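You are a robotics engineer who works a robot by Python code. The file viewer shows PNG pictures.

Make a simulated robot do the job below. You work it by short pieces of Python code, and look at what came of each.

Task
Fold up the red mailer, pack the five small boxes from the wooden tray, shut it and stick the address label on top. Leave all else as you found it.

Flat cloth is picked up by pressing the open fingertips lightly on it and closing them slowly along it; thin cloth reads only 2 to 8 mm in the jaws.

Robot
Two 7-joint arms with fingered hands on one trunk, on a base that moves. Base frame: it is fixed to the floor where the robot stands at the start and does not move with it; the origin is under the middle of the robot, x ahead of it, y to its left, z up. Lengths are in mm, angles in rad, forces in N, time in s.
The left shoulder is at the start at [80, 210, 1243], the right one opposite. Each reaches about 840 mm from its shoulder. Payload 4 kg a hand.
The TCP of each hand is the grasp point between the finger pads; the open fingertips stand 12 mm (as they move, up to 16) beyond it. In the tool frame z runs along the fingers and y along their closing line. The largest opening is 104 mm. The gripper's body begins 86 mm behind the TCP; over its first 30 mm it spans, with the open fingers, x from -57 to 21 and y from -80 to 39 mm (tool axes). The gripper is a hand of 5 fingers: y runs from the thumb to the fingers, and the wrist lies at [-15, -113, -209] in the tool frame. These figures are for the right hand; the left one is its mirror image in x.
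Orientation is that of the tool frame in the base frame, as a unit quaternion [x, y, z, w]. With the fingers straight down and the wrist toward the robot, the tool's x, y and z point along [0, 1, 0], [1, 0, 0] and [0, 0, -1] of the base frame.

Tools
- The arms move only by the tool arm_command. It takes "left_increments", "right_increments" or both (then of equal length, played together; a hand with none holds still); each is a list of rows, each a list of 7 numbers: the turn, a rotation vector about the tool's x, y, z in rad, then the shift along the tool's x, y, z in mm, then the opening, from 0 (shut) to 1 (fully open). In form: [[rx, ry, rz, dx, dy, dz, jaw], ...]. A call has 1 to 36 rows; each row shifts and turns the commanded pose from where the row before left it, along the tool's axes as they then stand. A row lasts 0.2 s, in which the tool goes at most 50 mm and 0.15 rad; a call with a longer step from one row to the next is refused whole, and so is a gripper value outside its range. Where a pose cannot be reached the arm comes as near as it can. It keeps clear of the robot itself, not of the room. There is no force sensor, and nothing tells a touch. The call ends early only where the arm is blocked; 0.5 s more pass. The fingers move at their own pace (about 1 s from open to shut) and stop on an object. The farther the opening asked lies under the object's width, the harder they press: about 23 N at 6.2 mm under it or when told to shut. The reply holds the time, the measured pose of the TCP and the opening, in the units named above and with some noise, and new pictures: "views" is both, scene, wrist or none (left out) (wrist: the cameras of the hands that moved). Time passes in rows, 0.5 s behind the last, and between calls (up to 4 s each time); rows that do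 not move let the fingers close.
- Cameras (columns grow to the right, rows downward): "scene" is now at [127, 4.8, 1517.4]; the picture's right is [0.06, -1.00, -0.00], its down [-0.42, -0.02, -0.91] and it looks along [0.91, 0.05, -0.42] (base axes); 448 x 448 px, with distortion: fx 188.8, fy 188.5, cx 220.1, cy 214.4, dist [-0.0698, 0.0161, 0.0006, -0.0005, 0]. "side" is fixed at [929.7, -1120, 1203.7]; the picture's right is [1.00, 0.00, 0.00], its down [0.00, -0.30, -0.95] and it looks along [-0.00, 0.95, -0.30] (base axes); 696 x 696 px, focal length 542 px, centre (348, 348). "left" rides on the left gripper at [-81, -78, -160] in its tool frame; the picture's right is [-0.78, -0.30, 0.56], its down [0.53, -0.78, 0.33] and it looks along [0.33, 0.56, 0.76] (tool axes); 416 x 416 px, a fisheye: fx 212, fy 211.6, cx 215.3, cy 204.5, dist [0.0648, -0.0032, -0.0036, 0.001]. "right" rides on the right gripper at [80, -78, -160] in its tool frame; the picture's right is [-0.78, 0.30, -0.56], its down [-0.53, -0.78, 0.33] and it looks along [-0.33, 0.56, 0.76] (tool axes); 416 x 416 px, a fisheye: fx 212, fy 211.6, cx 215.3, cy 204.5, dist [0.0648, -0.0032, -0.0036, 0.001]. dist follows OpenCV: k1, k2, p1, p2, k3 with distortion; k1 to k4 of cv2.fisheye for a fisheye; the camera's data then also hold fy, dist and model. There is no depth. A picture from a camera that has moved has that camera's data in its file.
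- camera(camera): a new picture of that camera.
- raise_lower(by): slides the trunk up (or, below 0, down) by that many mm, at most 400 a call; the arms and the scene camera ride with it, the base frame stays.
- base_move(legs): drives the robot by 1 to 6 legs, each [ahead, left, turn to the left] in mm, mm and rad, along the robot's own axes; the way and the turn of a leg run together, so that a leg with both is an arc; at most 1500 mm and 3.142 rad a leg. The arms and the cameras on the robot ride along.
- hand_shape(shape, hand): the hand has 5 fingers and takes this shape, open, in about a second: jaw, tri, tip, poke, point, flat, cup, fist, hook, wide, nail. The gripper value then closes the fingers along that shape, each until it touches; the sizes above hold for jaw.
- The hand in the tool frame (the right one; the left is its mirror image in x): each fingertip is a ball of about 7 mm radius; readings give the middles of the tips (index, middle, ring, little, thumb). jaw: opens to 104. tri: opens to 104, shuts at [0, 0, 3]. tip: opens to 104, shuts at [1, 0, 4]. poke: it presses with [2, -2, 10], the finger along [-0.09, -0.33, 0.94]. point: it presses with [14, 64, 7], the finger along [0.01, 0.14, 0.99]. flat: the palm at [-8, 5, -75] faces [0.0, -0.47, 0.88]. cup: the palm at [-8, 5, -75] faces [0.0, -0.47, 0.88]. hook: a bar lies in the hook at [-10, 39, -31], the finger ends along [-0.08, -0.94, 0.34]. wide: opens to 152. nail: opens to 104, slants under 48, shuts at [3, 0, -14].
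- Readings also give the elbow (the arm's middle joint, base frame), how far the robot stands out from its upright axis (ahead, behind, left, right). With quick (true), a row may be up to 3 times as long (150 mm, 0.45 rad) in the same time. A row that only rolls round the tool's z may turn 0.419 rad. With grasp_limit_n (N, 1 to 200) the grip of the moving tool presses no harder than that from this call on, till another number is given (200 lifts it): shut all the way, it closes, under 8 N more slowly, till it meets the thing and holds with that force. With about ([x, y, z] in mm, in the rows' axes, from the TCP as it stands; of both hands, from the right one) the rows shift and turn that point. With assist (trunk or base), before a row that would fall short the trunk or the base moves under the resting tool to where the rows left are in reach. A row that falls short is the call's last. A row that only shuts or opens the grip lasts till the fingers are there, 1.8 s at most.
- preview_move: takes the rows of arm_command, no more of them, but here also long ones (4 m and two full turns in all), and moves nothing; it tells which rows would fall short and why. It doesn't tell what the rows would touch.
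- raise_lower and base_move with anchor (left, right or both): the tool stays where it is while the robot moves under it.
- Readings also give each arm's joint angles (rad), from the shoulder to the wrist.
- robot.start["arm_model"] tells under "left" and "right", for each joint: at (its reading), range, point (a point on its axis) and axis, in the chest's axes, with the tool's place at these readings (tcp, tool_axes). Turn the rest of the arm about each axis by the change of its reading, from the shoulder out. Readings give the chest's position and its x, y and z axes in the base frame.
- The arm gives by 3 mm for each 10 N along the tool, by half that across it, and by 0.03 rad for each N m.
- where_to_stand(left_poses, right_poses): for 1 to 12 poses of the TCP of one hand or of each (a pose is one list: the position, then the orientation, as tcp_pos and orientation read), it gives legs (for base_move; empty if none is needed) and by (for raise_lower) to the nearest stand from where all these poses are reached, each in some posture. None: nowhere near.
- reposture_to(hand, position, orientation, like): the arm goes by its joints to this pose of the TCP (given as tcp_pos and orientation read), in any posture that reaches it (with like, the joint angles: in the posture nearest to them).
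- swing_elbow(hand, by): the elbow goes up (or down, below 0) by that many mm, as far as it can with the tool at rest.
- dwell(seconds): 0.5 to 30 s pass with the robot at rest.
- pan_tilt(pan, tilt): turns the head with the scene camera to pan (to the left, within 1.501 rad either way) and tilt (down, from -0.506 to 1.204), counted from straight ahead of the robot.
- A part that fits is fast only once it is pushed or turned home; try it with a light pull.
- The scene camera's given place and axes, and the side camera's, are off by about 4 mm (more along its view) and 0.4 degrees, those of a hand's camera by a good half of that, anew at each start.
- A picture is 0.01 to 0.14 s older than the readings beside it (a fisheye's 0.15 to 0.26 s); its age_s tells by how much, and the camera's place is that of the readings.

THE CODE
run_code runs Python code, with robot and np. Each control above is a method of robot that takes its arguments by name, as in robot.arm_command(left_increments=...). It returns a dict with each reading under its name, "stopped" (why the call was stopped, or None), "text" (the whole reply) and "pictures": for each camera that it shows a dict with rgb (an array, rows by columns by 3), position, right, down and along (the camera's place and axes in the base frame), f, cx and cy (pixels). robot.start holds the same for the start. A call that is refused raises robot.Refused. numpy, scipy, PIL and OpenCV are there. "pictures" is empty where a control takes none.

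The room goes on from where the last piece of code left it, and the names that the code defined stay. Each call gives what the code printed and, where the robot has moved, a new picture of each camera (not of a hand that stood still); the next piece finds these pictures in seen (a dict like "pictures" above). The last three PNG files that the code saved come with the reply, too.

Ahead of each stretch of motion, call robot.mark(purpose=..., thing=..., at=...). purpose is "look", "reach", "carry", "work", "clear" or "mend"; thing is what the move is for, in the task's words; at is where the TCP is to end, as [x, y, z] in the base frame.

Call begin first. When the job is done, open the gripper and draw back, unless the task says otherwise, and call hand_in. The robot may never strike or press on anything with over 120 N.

Request:
begin()

```text
The code runs in /workdir/runs/start0.
clock: 0.0
left_tcp_pos: [493.6, 199.3, 1060.9]
left_orientation: [0.707, 0.707, -0.001, -0.001]
left_width: 103.5
left_shape: jaw
left_fingertips: [[-6.0, 57.8, 3.0], [11.4, 59.6, 3.6], [28.1, 59.6, 0.2], [42.6, 57.1, -18.4], [-0.3, -58.7, 2.2]]
left_joint angles: [0.101, 0.682, -0.106, 1.97, 0.072, -2.0, 0.054]
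left_elbow: [251.4, 231.2, 999.7]
right_tcp_pos: [485.8, -270.1, 1042.6]
right_orientation: [0.707, 0.708, -0.001, -0.001]
right_width: 103.7
right_shape: jaw
right_fingertips: [[6.0, 57.8, 2.9], [-10.9, 59.4, 4.3], [-27.2, 59.7, 0.5], [-43.0, 57.3, -19.4], [-0.4, -59.5, 2.2]]
right_joint angles: [0.581, 0.661, -0.4, 1.965, 0.368, -1.895, 0.065]
right_elbow: [217.9, -310.8, 995.4]
trunk travel left (down, up): [-618.0, 222.0]
robot x, y, heading: [-1.7, -0.6, 0.0]
stands out: [570.0, 270.0, 280.0, 369.0]
chest position: [3.3, -0.8, 1244.2]
chest axes: [[1.0, 0.0, -0.0025], [0.0, 1.0, 0.0003], [0.0025, -0.0003, 1.0]]
head pan, tilt: [0.056, 0.433]
at 0 s; pictures: scene, right, left, side
```

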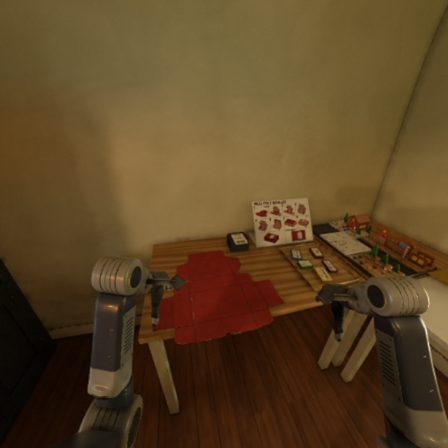

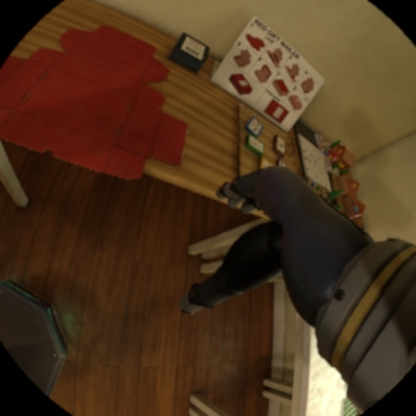

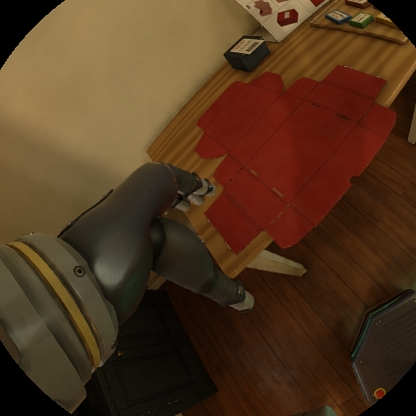

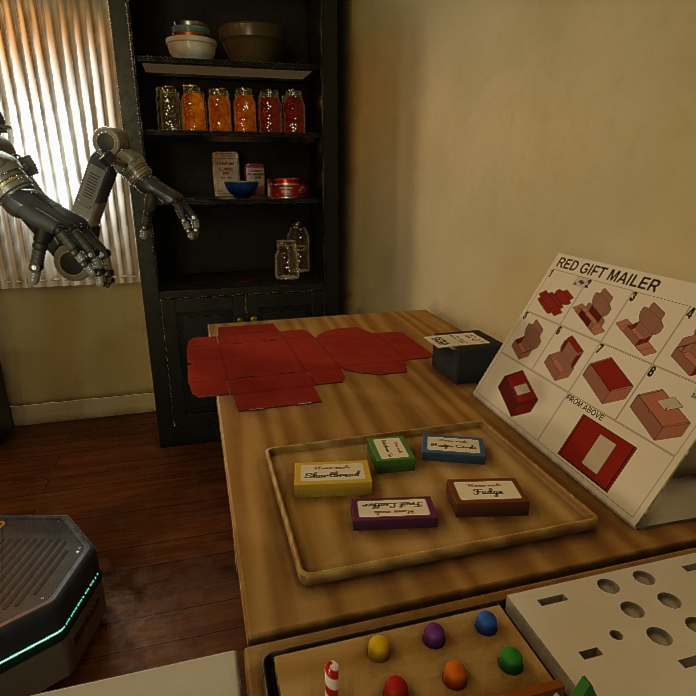

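```python
import numpy as np, cv2
from PIL import Image
print(robot.start.keys())
for k,v in robot.start['pictures'].items():
    print(k,{a:(b if a!='rgb' else b.shape) for a,b in v.items()})
print(robot.start['arm_model'])
def crop(pic,x0,y0,x1,y1,s,name):
    im=Image.fromarray(pic['rgb'] if isinstance(pic,dict) else pic).crop((x0,y0,x1,y1)).resize((int((x1-x0)*s),int((y1-y0)*s)),Image.BICUBIC)
    im.save(name)
P=robot.start['pictures']
crop(P['side'],460,240,696,540,4,'a.png')
crop(P['scene'],130,180,400,360,4,'b.png')
crop(P['side'],170,290,520,430,3.5,'c.png')
```

```text
dict_keys(['stopped', 'text', 'clock', 'left_tcp_pos', 'left_orientation', 'left_width', 'left_shape', 'left_fingertips', 'left_joint angles', 'left_elbow', 'right_tcp_pos', 'right_orientation', 'right_width', 'right_shape', 'right_fingertips', 'right_joint angles', 'right_elbow', 'trunk travel left (down, up)', 'robot x, y, heading', 'stands out', 'chest position', 'chest axes', 'head pan, tilt', 'pictures', 'arm_model'])
scene {'position': array([ 127. ,    4.8, 1517.4]), 'right': array([ 5.650e-02, -9.984e-01, -4.000e-04]), 'down': array([-0.4206, -0.0234, -0.9069]), 'along': array([ 0.9055,  0.0514, -0.4213]), 'f': 188.8, 'cx': 220.1, 'cy': 214.4, 'fy': 188.5, 'dist': array([-0.0698,  0.0161,  0.0006, -0.0005,  0.    ]), 'model': 'radial', 'age_s': 0.02, 'rgb': (448, 448, 3)}
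right {'position': array([ 408.2, -189.4, 1201.1]), 'right': array([ 0.2965, -0.7768,  0.5555]), 'down': array([-0.7775, -0.5342, -0.332 ]), 'along': array([ 0.5547, -0.3335, -0.7624]), 'f': 212.0, 'cx': 215.3, 'cy': 204.5, 'fy': 211.6, 'dist': array([ 0.0648, -0.0032, -0.0036,  0.001 ]), 'model': 'fisheye', 'age_s': 0.228, 'rgb': (416, 416, 3)}
left {'position': array([ 415.7,  118.2, 1219.9]), 'right': array([-0.2971, -0.7765, -0.5557]), 'down': array([-0.7775,  0.5345, -0.3312]), 'along': array([ 0.5543,  0.3337, -0.7626]), 'f': 212.0, 'cx': 215.3, 'cy': 204.5, 'fy': 211.6, 'dist': array([ 0.0648, -0.0032, -0.0036,  0.001 ]), 'model': 'fisheye', 'age_s': 0.2, 'rgb': (416, 416, 3)}
side {'position': array([  929.7, -1120. ,  1203.7]), 'right': array([1.    , 0.0041, 0.    ]), 'down': array([ 0.0012, -0.3045, -0.9525]), 'along': array([-0.0039,  0.9525, -0.3045]), 'f': 541.8, 'cx': 348.0, 'cy': 348.0, 'age_s': 0.102, 'rgb': (696, 696, 3)}
{'left': {'at': [0.1021, 0.68242, -0.10594, 1.9703, 0.07156, -2.00032, 0.05445], 'range': [[-1.8675, 1.8675], [-1.15192, 2.16421], [-2.56563, 2.56563], [0.03491, 2.56563], [-2.86234, 2.86234], [-2.00713, 2.00713], [-3.00197, 3.00197]], 'point': [[76.7, 210.4, 70.2], [76.9, 210.4, 0.2], [133.5, 216.1, -69.5], [250.1, 230.1, -244.7], [277.7, 224.4, -150.8], [373.7, 214.4, 28.9], [416.1, 214.3, -26.8]], 'axis': [[-0.0025, 0.0003, 1.0], [0.1019, -0.9948, 0.0006], [-0.6293, -0.064, 0.7745], [0.0198, -0.9976, -0.0663], [-0.4709, 0.0492, -0.8808], [-0.0433, -0.9985, -0.0327], [-0.6049, 0.0002, 0.7963]], 'slides': [False, False, False, False, False, False, False], 'tcp': [488.0, 199.3, -179.9], 'tool_axes': [[0.0, 1.0, -0.0002], [1.0, 0.0, 0.0039], [0.0039, -0.0002, -1.0]]}, 'right': {'at': [0.58189, 0.66061, -0.39916, 1.96472, 0.36826, -1.89595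, 0.06388], 'range': [[-1.8675, 1.8675], [-1.15192, 2.16421], [-2.56563, 2.56563], [0.03491, 2.56563], [-2.86234, 2.86234], [-2.00713, 2.00713], [-3.00197, 3.00197]], 'point': [[76.7, -209.6, 70.4], [76.9, -209.6, 0.4], [123.2, -240.0, -70.6], [214.9, -309.4, -247.4], [252.8, -296.8, -157.9], [366.9, -284.5, 10.7], [409.3, -284.5, -45.0]], 'axis': [[0.0025, -0.0003, -1.0], [-0.5496, -0.8355, -0.0011], [0.5147, -0.3375, -0.7882], [-0.2506, -0.9383, 0.2382], [0.5596, 0.0604, 0.8266], [0.0506, -0.998, 0.0386], [0.6051, -0.0001, -0.7961]], 'slides': [False, False, False, False, False, False, False], 'tcp': [481.3, -269.5, -198.0], 'tool_axes': [[0.0002, 1.0, 0.0], [1.0, -0.0002, 0.0041], [0.0041, 0.0, -1.0]]}}
at 0 s; pictures: a.png, b.png, c.png
```

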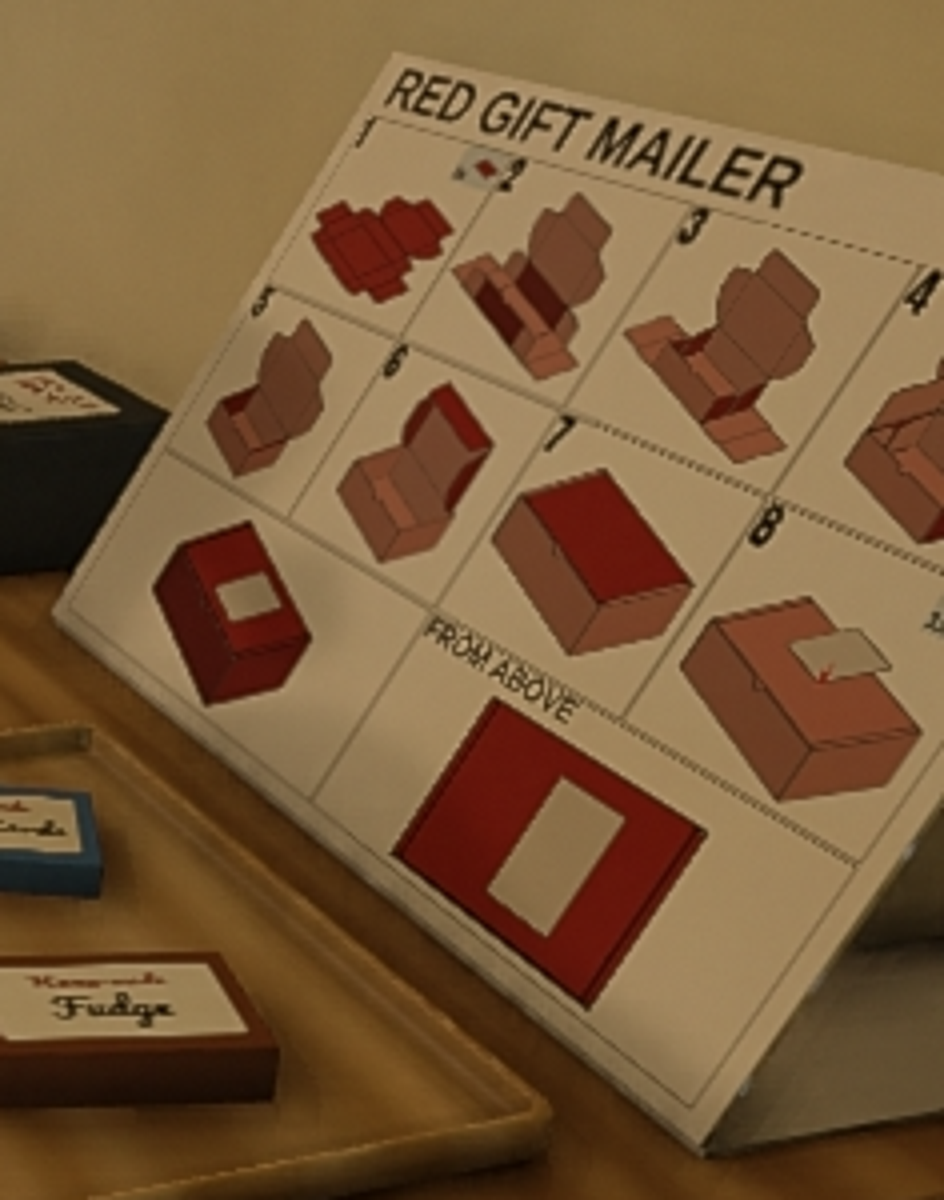

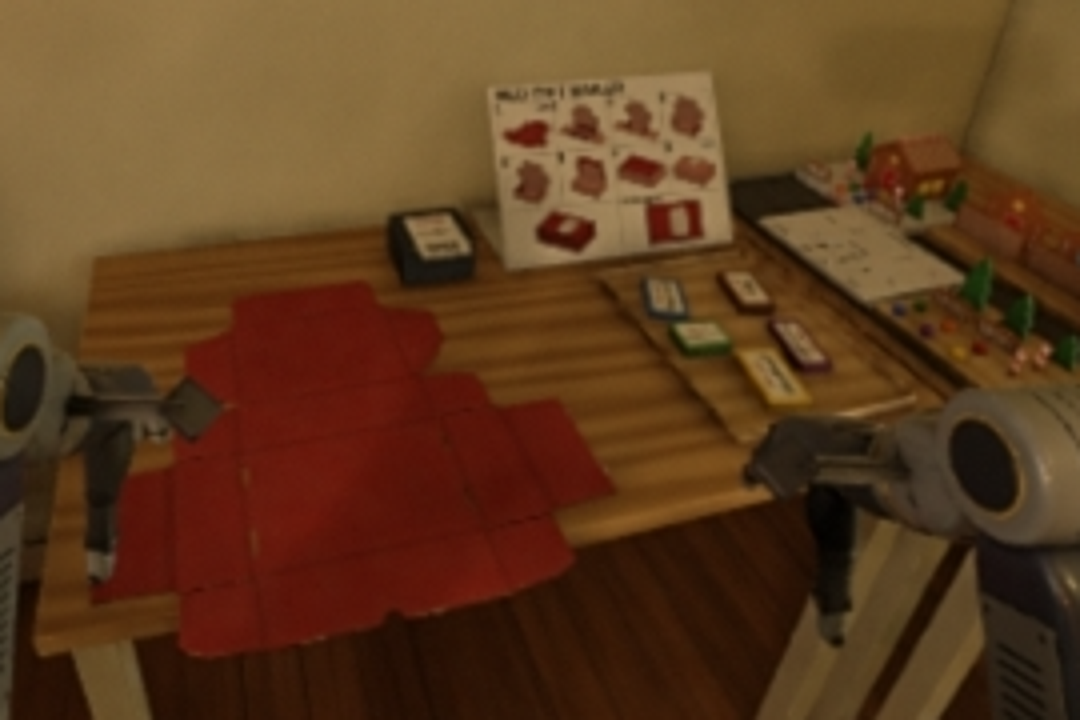

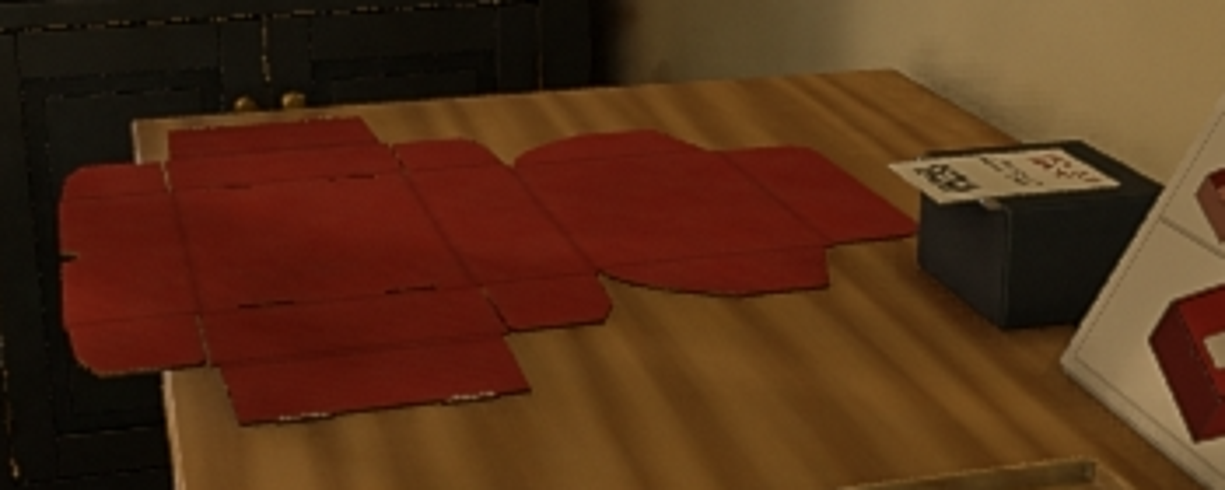

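```python
from scipy.spatial.transform import Rotation as Rot
from scipy.optimize import least_squares
def proj(c,X):
    X=np.atleast_2d(np.asarray(X,float))-c['position']
    x=X@c['right'];y=X@c['down'];z=X@c['along']
    fy=c.get('fy',c['f'])
    m=c.get('model')
    if m=='fisheye':
        r=np.hypot(x,y);th=np.arctan2(r,z);k=c['dist']
        td=th*(1+k[0]*th**2+k[1]*th**4+k[2]*th**6+k[3]*th**8)
        s=td/np.maximum(r,1e-9);u=x*s;v=y*s
    else:
        u=x/z;v=y/z
        if m=='radial':
            k1,k2,p1,p2,k3=c['dist'];r2=u*u+v*v
            f=1+k1*r2+k2*r2**2+k3*r2**3
            u,v=u*f+2*p1*u*v+p2*(r2+2*u*u), v*f+p1*(r2+2*v*v)+2*p2*u*v
    return np.stack([c['f']*u+c['cx'],fy*v+c['cy']],-1)
def ray(c,uv):
    fy=c.get('fy',c['f']);u=(uv[0]-c['cx'])/c['f'];v=(uv[1]-c['cy'])/fy
    m=c.get('model')
    if m=='fisheye':
        td=np.hypot(u,v);th=td;k=c['dist']
        for i in range(30): th=td/(1+k[0]*th**2+k[1]*th**4+k[2]*th**6+k[3]*th**8)
        d=np.array([u/td*np.sin(th),v/td*np.sin(th),np.cos(th)])
    else:
        if m=='radial':
            k1,k2,p1,p2,k3=c['dist'];a,b=u,v
            for i in range(50):
                r2=a*a+b*b;f=1+k1*r2+k2*r2**2+k3*r2**3
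                a,b=(u-2*p1*a*b-p2*(r2+2*a*a))/f,(v-p1*(r2+2*b*b)-2*p2*a*b)/f
            u,v=a,b
        d=np.array([u,v,1.])
    d=d[0]*c['right']+d[1]*c['down']+d[2]*c['along']
    return d/np.linalg.norm(d)
def onz(c,uv,z):
    d=ray(c,uv);return c['position']+d*(z-c['position'][2])/d[2]
def tri(obs):
    A=np.zeros((3,3));b=np.zeros(3)
    for c,uv in obs:
        d=ray(c,uv);M=np.eye(3)-np.outer(d,d);A+=M;b+=M@c['position']
    X=np.linalg.solve(A,b)
    return X,[np.round(proj(c,X)[0]-uv,1) for c,uv in obs]
def avg(name,n=8):
    ps=[robot.camera(camera=name)['pictures'][name] for i in range(n)]
    c=dict(ps[-1]);c['rgb']=np.mean([p['rgb'].astype(float) for p in ps],0).round().astype(np.uint8)
    for k in ['position','right','down','along']: c[k]=np.mean([p[k] for p in ps],0)
    return c
def rect(c,x0,x1,y0,y1,z,s=1.5,grid=50,gam=0.7):
    # top view: up = +x, left = +y
    xs=x1-np.arange(int((x1-x0)*s))/s; ys=y1-np.arange(int((y1-y0)*s))/s
    Y,X=np.meshgrid(ys,xs)
    uv=proj(c,np.stack([X.ravel(),Y.ravel(),np.full(X.size,z)],-1)).astype(np.float32)
    im=cv2.remap(c['rgb'],uv[:,0].reshape(X.shape),uv[:,1].reshape(X.shape),cv2.INTER_CUBIC)
    im=(255*(im/255.)**gam).astype(np.uint8).copy()
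    if grid:
        for x in np.arange(np.ceil(x0/grid)*grid,x1,grid):
            r=int((x1-x)*s);cv2.line(im,(0,r),(12,r),(0,255,255),1);cv2.putText(im,str(int(x)),(14,r+4),0,0.4,(0,255,255),1)
            for y in np.arange(np.ceil(y0/grid)*grid,y1,grid):
                cv2.circle(im,(int((y1-y)*s),r),1,(0,255,255),-1)
        for y in np.arange(np.ceil(y0/grid)*grid,y1,grid):
            cc=int((y1-y)*s);cv2.line(im,(cc,0),(cc,12),(0,255,255),1);cv2.putText(im,str(int(y)),(cc-10,24),0,0.4,(0,255,255),1)
    return im
def save(im,n): Image.fromarray(im).save(n)
def zoom(c,x0,y0,x1,y1,s,name=None,gam=0.7,grid=20,pts=None):
    im=cv2.resize(c['rgb'][y0:y1,x0:x1],None,fx=s,fy=s,interpolation=cv2.INTER_CUBIC)
    im=(255*(im/255.)**gam).astype(np.uint8).copy()
    if grid:
        for x in range(int(np.ceil(x0/grid)*grid),x1,grid):
            cc=int((x-x0+.5)*s);cv2.line(im,(cc,0),(cc,8),(0,255,255),1);cv2.putText(im,str(x),(cc-10,20),0,0.4,(0,255,255),1)
        for y in range(int(np.ceil(y0/grid)*grid),y1,grid):
            r=int((y-y0+.5)*s);cv2.line(im,(0,r),(8,r),(0,255,255),1);cv2.putText(im,str(y),(10,r+4),0,0.4,(0,255,255),1)
    if pts is not None:
        for p in proj(c,pts): cv2.circle(im,(int((p[0]-x0+.5)*s),int((p[1]-y0+.5)*s)),3,(0,255,0),1)
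    if name: save(im,name)
    return im
r=robot.camera(camera='side');print(r['clock'] if 'clock' in r else r.keys())
C0={n:avg(n) for n in ['scene','side','left','right']}
r=robot.camera(camera='side');print(r['text'])
zoom(C0['left'],180,30,416,270,4.5,'a.png');zoom(C0['right'],0,0,340,200,4,'b.png');zoom(C0['scene'],130,190,370,360,5.5,'c.png')
```

```text
dict_keys(['stopped', 'text', 'taken', 'pictures'])
taken
at 0 s; pictures: a.png, b.png, c.png
```

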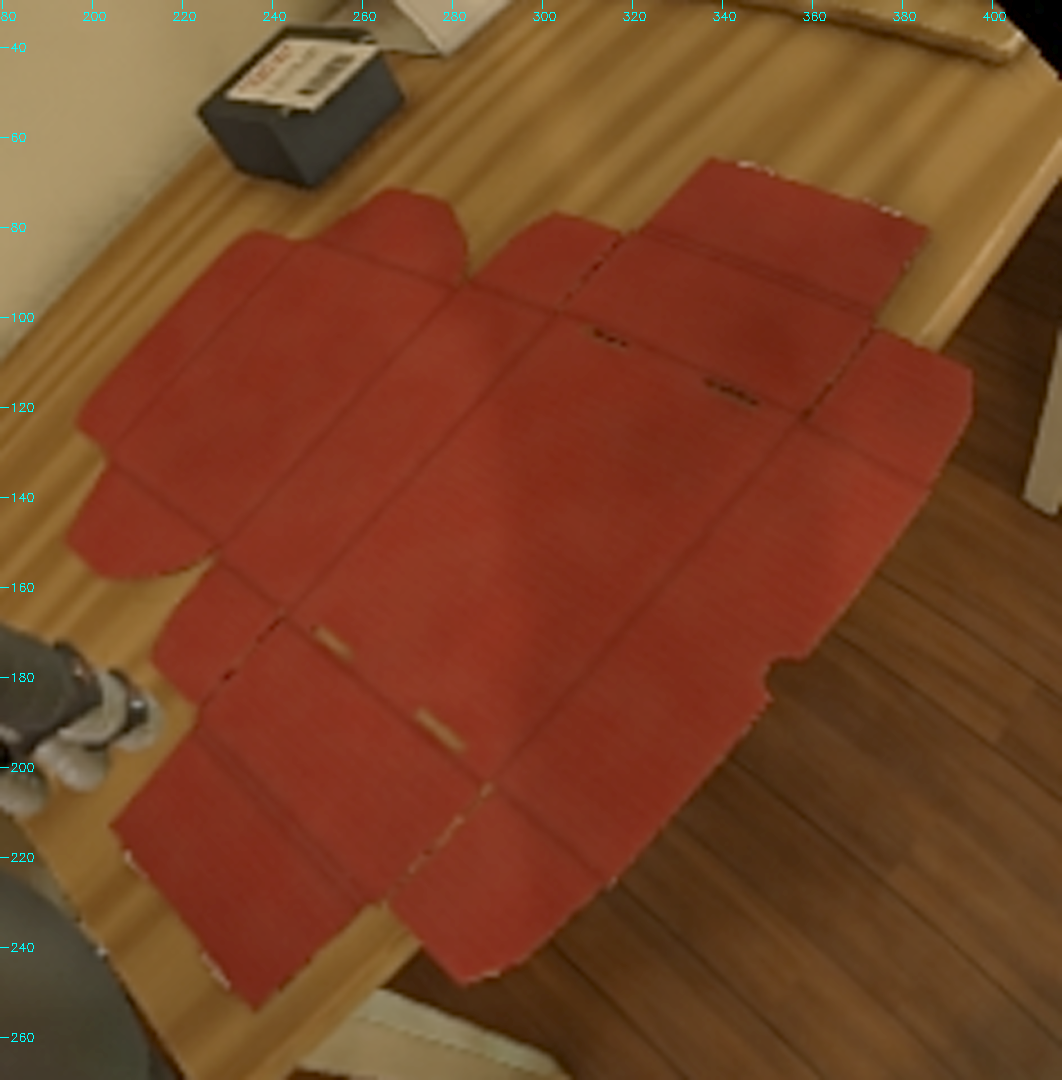

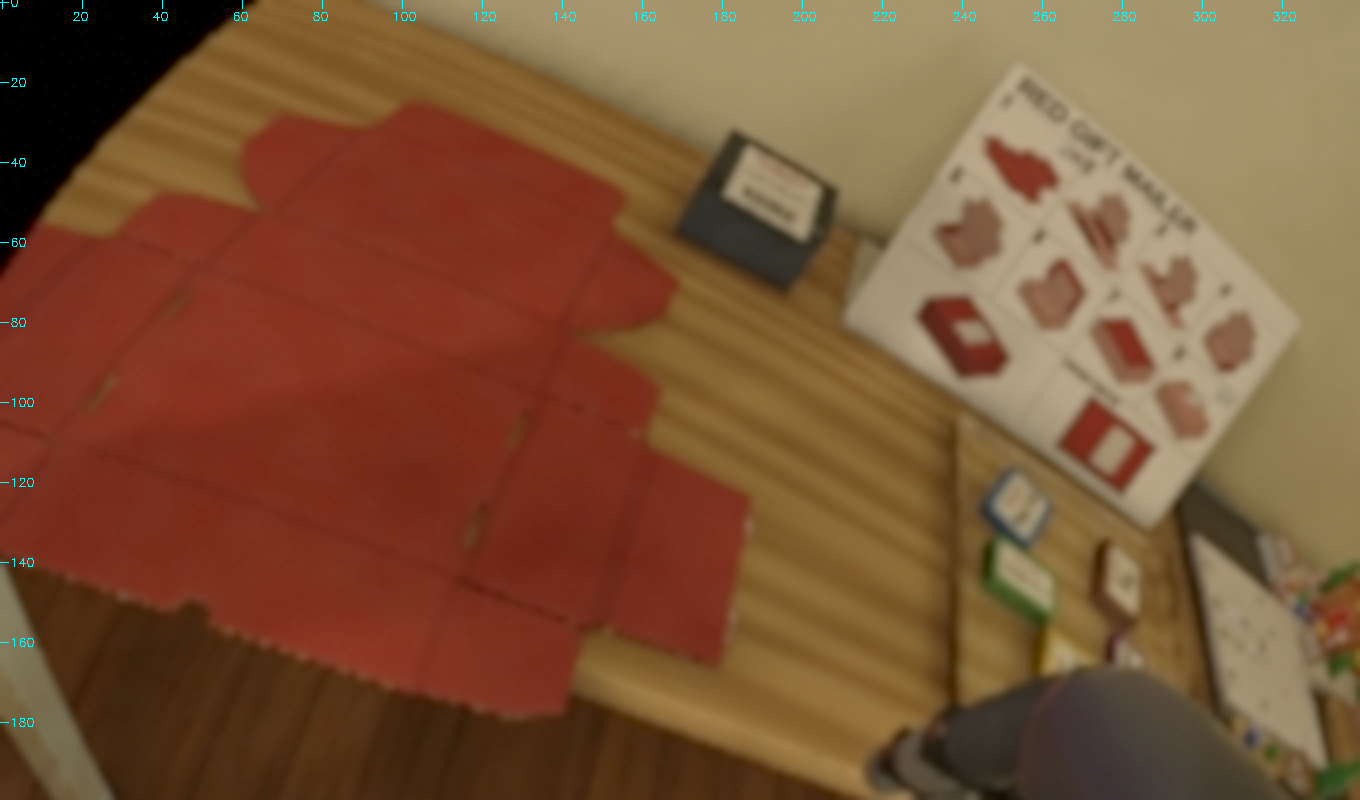

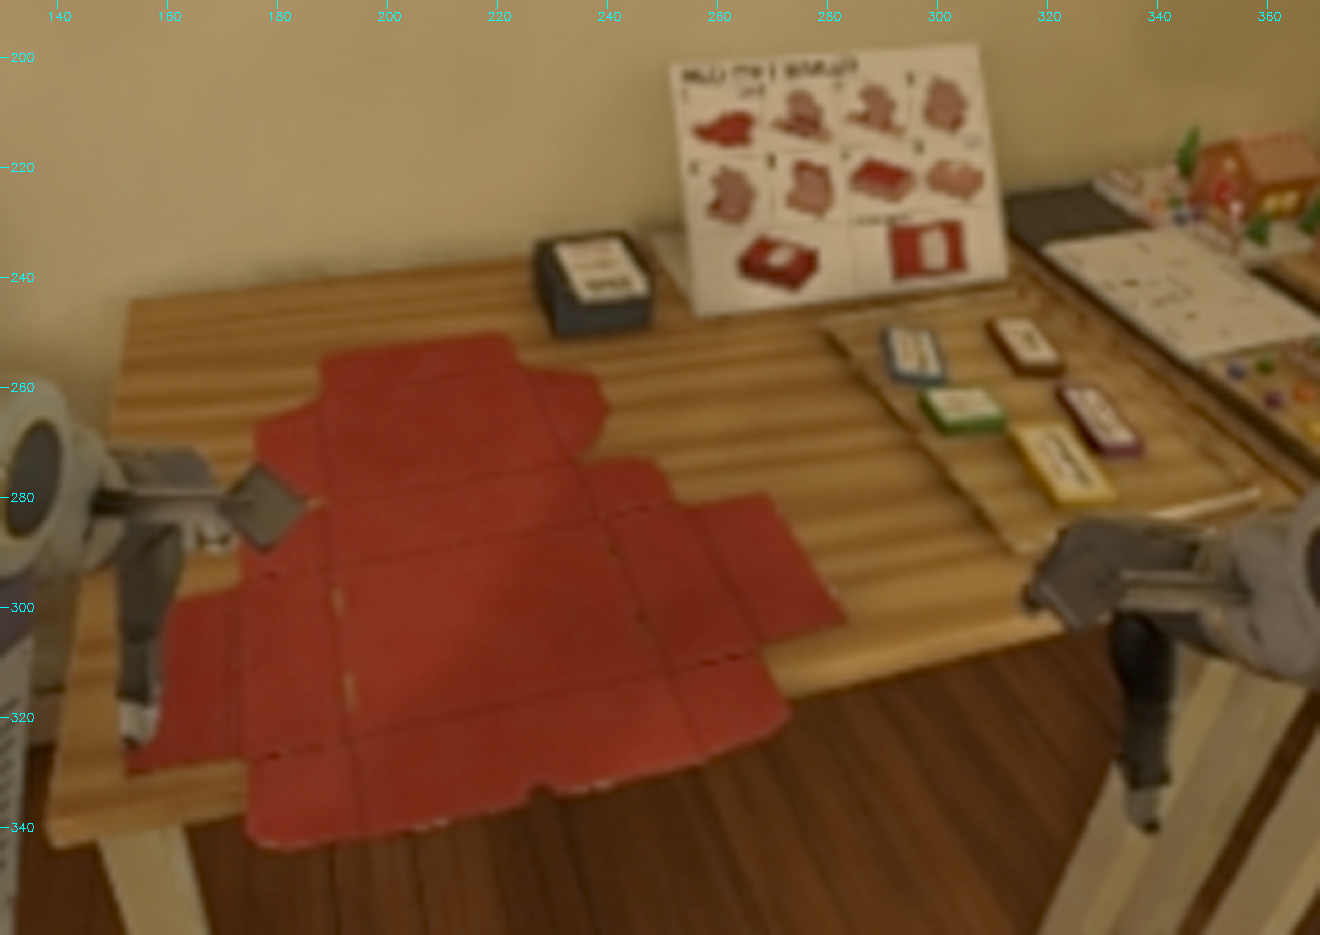

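```python
L=lambda x,y:np.array([180+x/4.5-.5,30+y/4.5-.5])
R_=lambda x,y:np.array([x/4-.5,y/4-.5])
S=lambda x,y:np.array([130+x/5.5-.5,190+y/5.5-.5])
D=lambda x,y:np.array([170+x/3.5-.5,290+y/3.5-.5])
pts={'rwall far':[(C0['left'],L(712,157)),(C0['right'],R_(750,497)),(C0['scene'],S(768,494)),(C0['side'],D(529,391))],
'rwall near':[(C0['left'],L(931,230)),(C0['right'],R_(720,666)),(C0['scene'],S(846,623)),(C0['side'],D(241,425))],
'lwall near':[(C0['left'],L(256,1010)),(C0['scene'],S(124,775)),(C0['side'],D(168,131))],
'base RN':[(C0['left'],L(804,417)),(C0['right'],R_(460,581)),(C0['scene'],S(668,672)),(C0['side'],D(199,316))],
'base LN':[(C0['left'],L(490,785)),(C0['right'],R_(50,440)),(C0['scene'],S(355,741)),(C0['side'],D(171,192))],
'base RF':[(C0['left'],L(558,313)),(C0['right'],R_(539,394)),(C0['scene'],S(604,519)),(C0['side'],D(480,285))],
}
for k,o in pts.items():
    X,e=tri(o);print(k,X.round(1),e)
```

```text
rwall far [ 873.5 -201.   806. ] [array([0.4, 0.5]), array([2.2, 0.1]), array([-1.2, -0.1]), array([-1.1,  0.5])]
rwall near [ 730.9 -242.7  805.6] [array([0.4, 0.4]), array([1.2, 0.4]), array([-0.9, -0.5]), array([-0.8,  0.4])]
lwall near [569.  294.3 809.4] [array([-0.2,  1. ]), array([ 0.4, -1. ]), array([-0.4,  0.6])]
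base RN [677.2 -93.8 807.1] [array([0.6, 0.9]), array([ 1.4, -0.4]), array([-0.6, -0.4]), array([-0.7,  0.3])]
base LN [605.5 140.3 808.4] [array([1.5, 0.8]), array([ 1.8, -1.3]), array([-0.9, -0.5]), array([-1.1,  0.5])]
base RF [834.5 -46.  807.1] [array([0.4, 0.2]), array([ 2.2, -0.5]), array([-1.1, -0.2]), array([-1.6,  1.1])]
at 0 s; pictures: none, as the robot has not moved
```

```python
def rectF(c,O,ang,u0,u1,v0,v1,z,s=1.5,grid=50,gam=0.7):
    # frame F: u ahead(rotated), v left
    us=u1-np.arange(int((u1-u0)*s))/s; vs=v1-np.arange(int((v1-v0)*s))/s
    V,U=np.meshgrid(vs,us)
    X=O[0]+U*np.cos(ang)-V*np.sin(ang);Y=O[1]+U*np.sin(ang)+V*np.cos(ang)
    uv=proj(c,np.stack([X.ravel(),Y.ravel(),np.full(X.size,z)],-1)).astype(np.float32)
    im=cv2.remap(c['rgb'],uv[:,0].reshape(X.shape),uv[:,1].reshape(X.shape),cv2.INTER_CUBIC)
    im=(255*(im/255.)**gam).astype(np.uint8).copy()
    if grid:
        for x in np.arange(np.ceil(u0/grid)*grid,u1,grid):
            r=int((u1-x)*s);cv2.line(im,(0,r),(12,r),(0,255,255),1);cv2.putText(im,str(int(x)),(14,r+4),0,0.4,(0,255,255),1)
            for y in np.arange(np.ceil(v0/grid)*grid,v1,grid):
                cv2.circle(im,(int((v1-y)*s),r),1,(0,255,255),-1)
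        for y in np.arange(np.ceil(v0/grid)*grid,v1,grid):
            cc=int((v1-y)*s);cv2.line(im,(cc,0),(cc,12),(0,255,255),1);cv2.putText(im,str(int(y)),(cc-10,24),0,0.4,(0,255,255),1)
    return im
ang=np.arctan2(677.2-605.5,140.3+93.8);print(np.degrees(ang))
O=np.array([641.3,23.2])
save(rectF(C0['left'],O,ang,-100,520,-330,330,807.5,2),'a.png')
save(rectF(C0['side'],O,ang,-100,600,-750,350,807,1.3),'b.png')
save(rectF(C0['scene'],O,ang,-100,600,-750,350,807,1.3),'c.png')
```

```text
17.028745690778933
at 0 s; pictures: a.png, b.png, c.png
```

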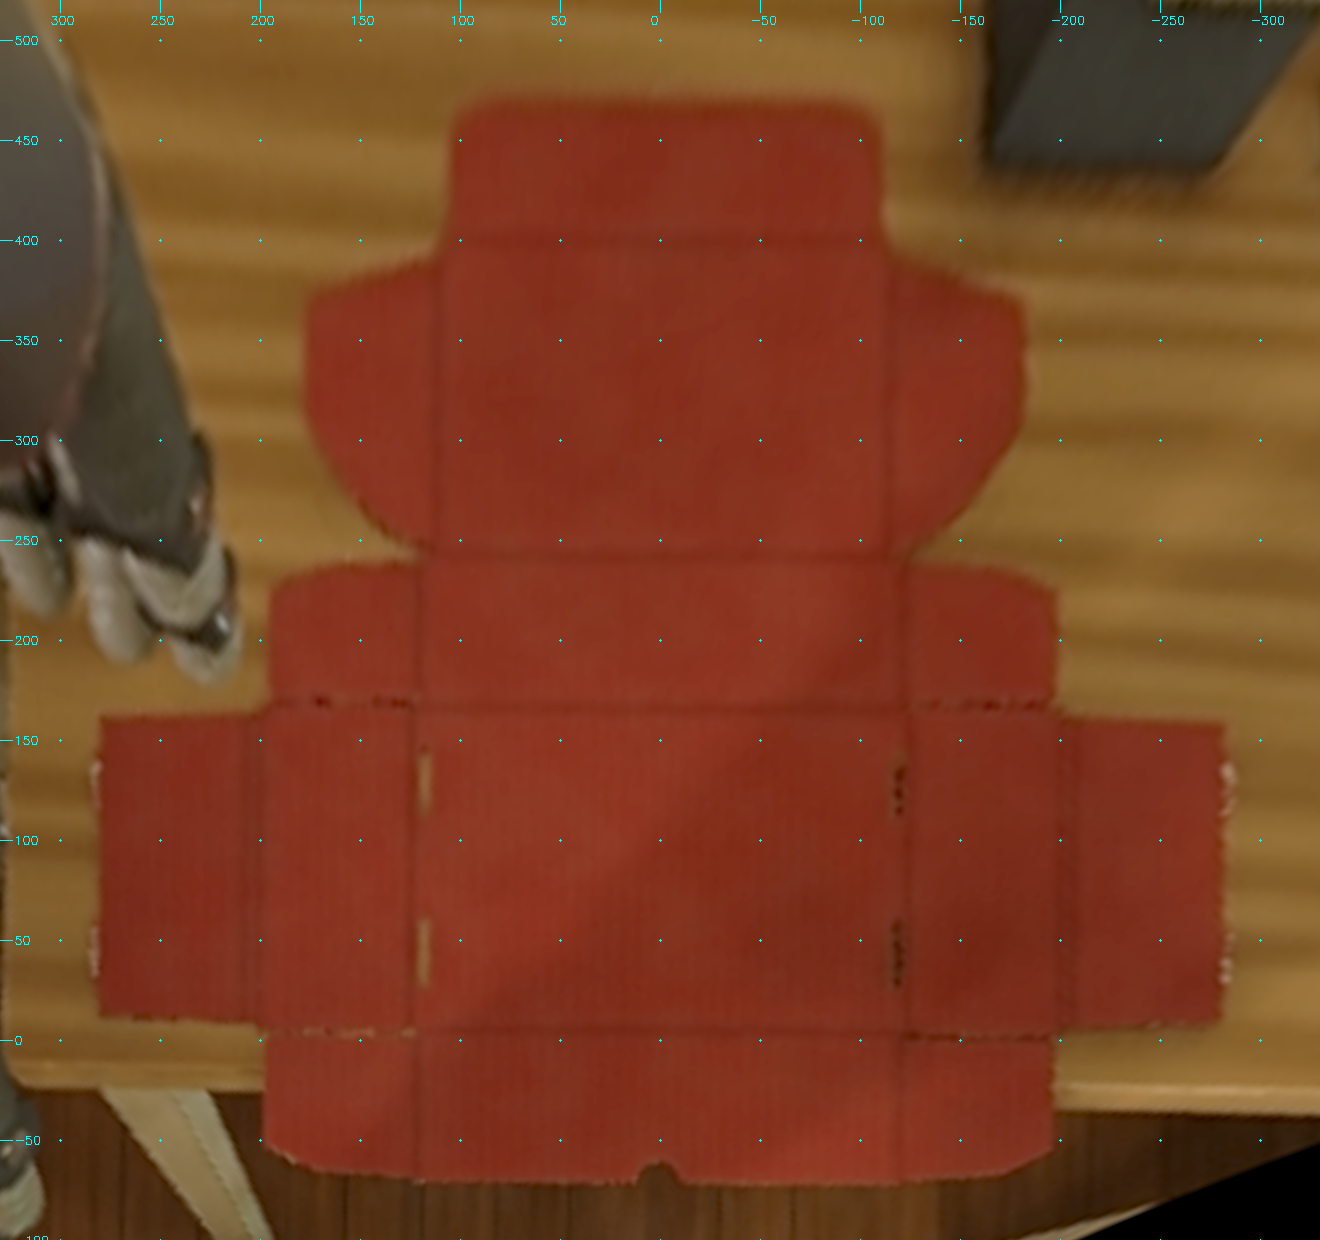

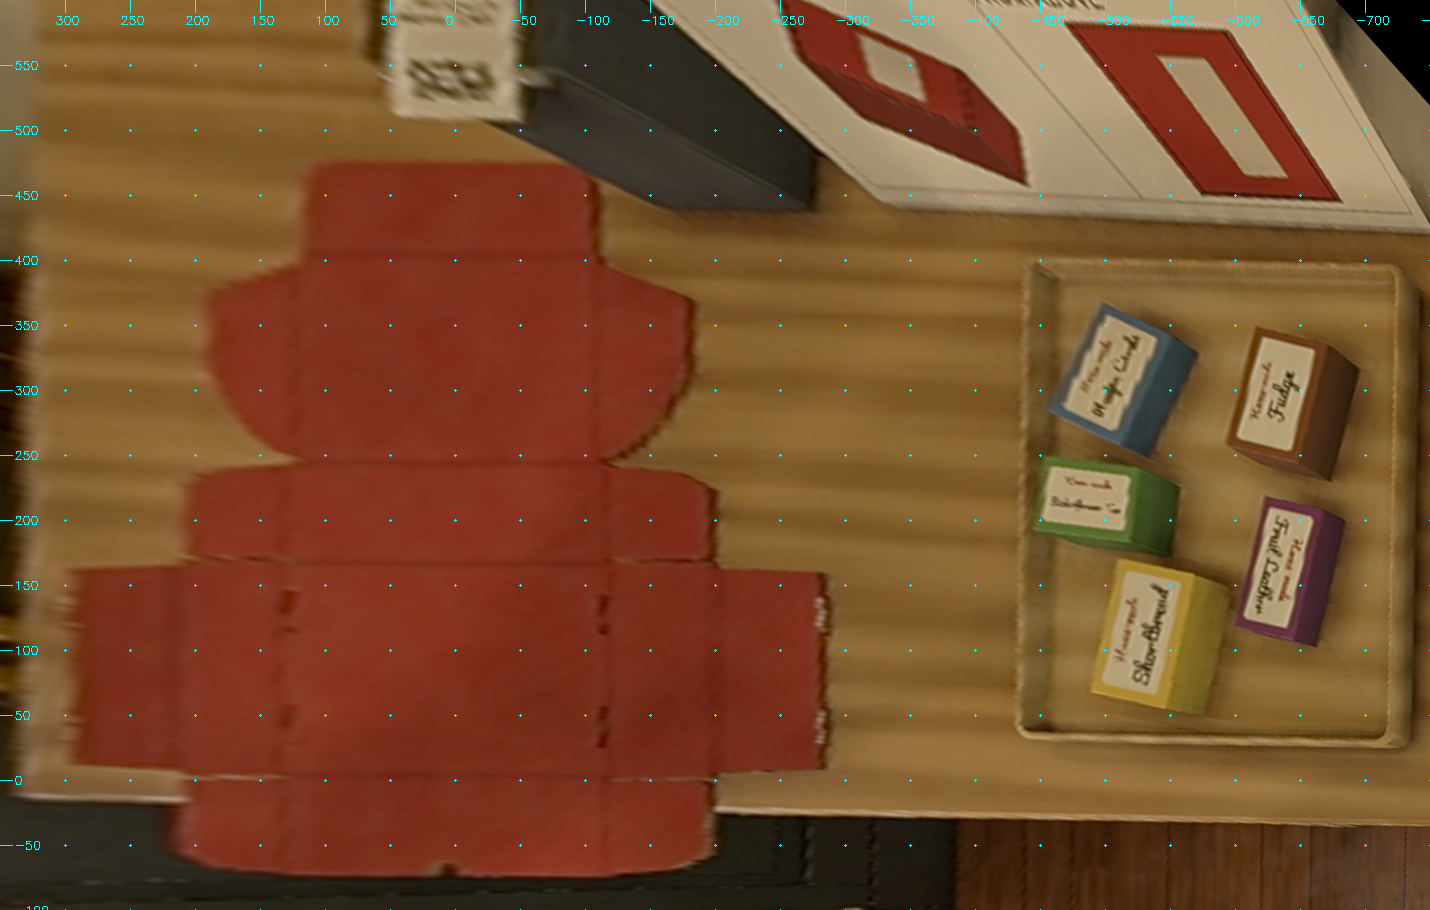

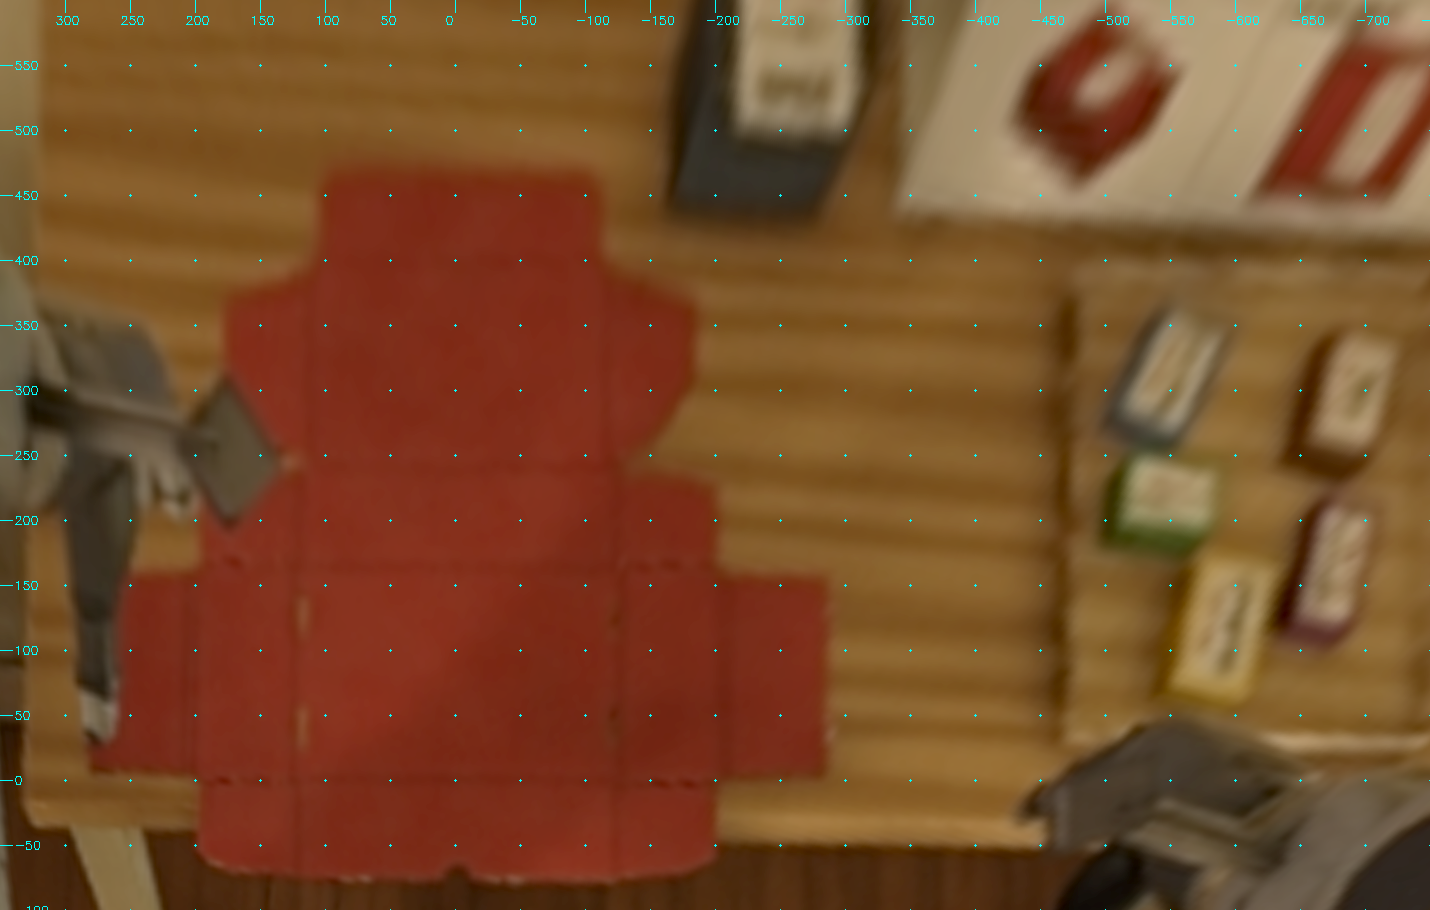

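```python
A=lambda x,y:np.array([460+x/4-.5,240+y/4-.5])
cTL,e=tri([(C0['side'],A(393,50)),(C0['right'],R_(1020,63)),(C0['scene'],S(669,64))]);print(cTL,e)
cBL,e=tri([(C0['side'],A(52,612)),(C0['right'],R_(843,322)),(C0['scene'],S(694,314))]);print(cBL,e)
cBR,e=tri([(C0['side'],A(703,1148)),(C0['right'],R_(1152,530)),(C0['scene'],S(1008,274))]);print(cBR,e)
def rectP(c,TL,ex,ey,w,h,gam=.7):
    a,b=np.meshgrid(np.linspace(-.02,1.02,w),np.linspace(-.02,1.02,h))
    X=TL+a.reshape(-1,1)*ex+b.reshape(-1,1)*ey
    uv=proj(c,X).astype(np.float32)
    im=cv2.remap(c['rgb'],uv[:,0].reshape(h,w),uv[:,1].reshape(h,w),cv2.INTER_CUBIC)
    return (255*(im/255.)**gam).astype(np.uint8)
print(np.linalg.norm(cBR-cBL),np.linalg.norm(cBL-cTL))
save(rectP(C0['side'],cTL,cBR-cBL,cBL-cTL,1400,1000),'a.png')
zoom(C0['side'],0,110,220,310,5.5,'b.png',gam=.6)
zoom(C0['side'],330,300,520,400,7,'c.png',gam=.6)
```

```text
[1305.21203047 -131.72975597 1067.44832385] [array([-0.2,  1.8]), array([ 1.7, -1. ]), array([-0.4,  0.6])]
[1160.3614911  -166.56667425  807.32201554] [array([-0.9,  1.6]), array([ 1.4, -1.1]), array([-0.4,  0.5])]
[1265.60255542 -575.04860143  808.29566113] [array([-0.2,  0.7]), array([1.4, 0.2]), array([-0.9,  0.4])]
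421.8223730901913 299.7682203166959
at 0 s; pictures: a.png, b.png, c.png
```

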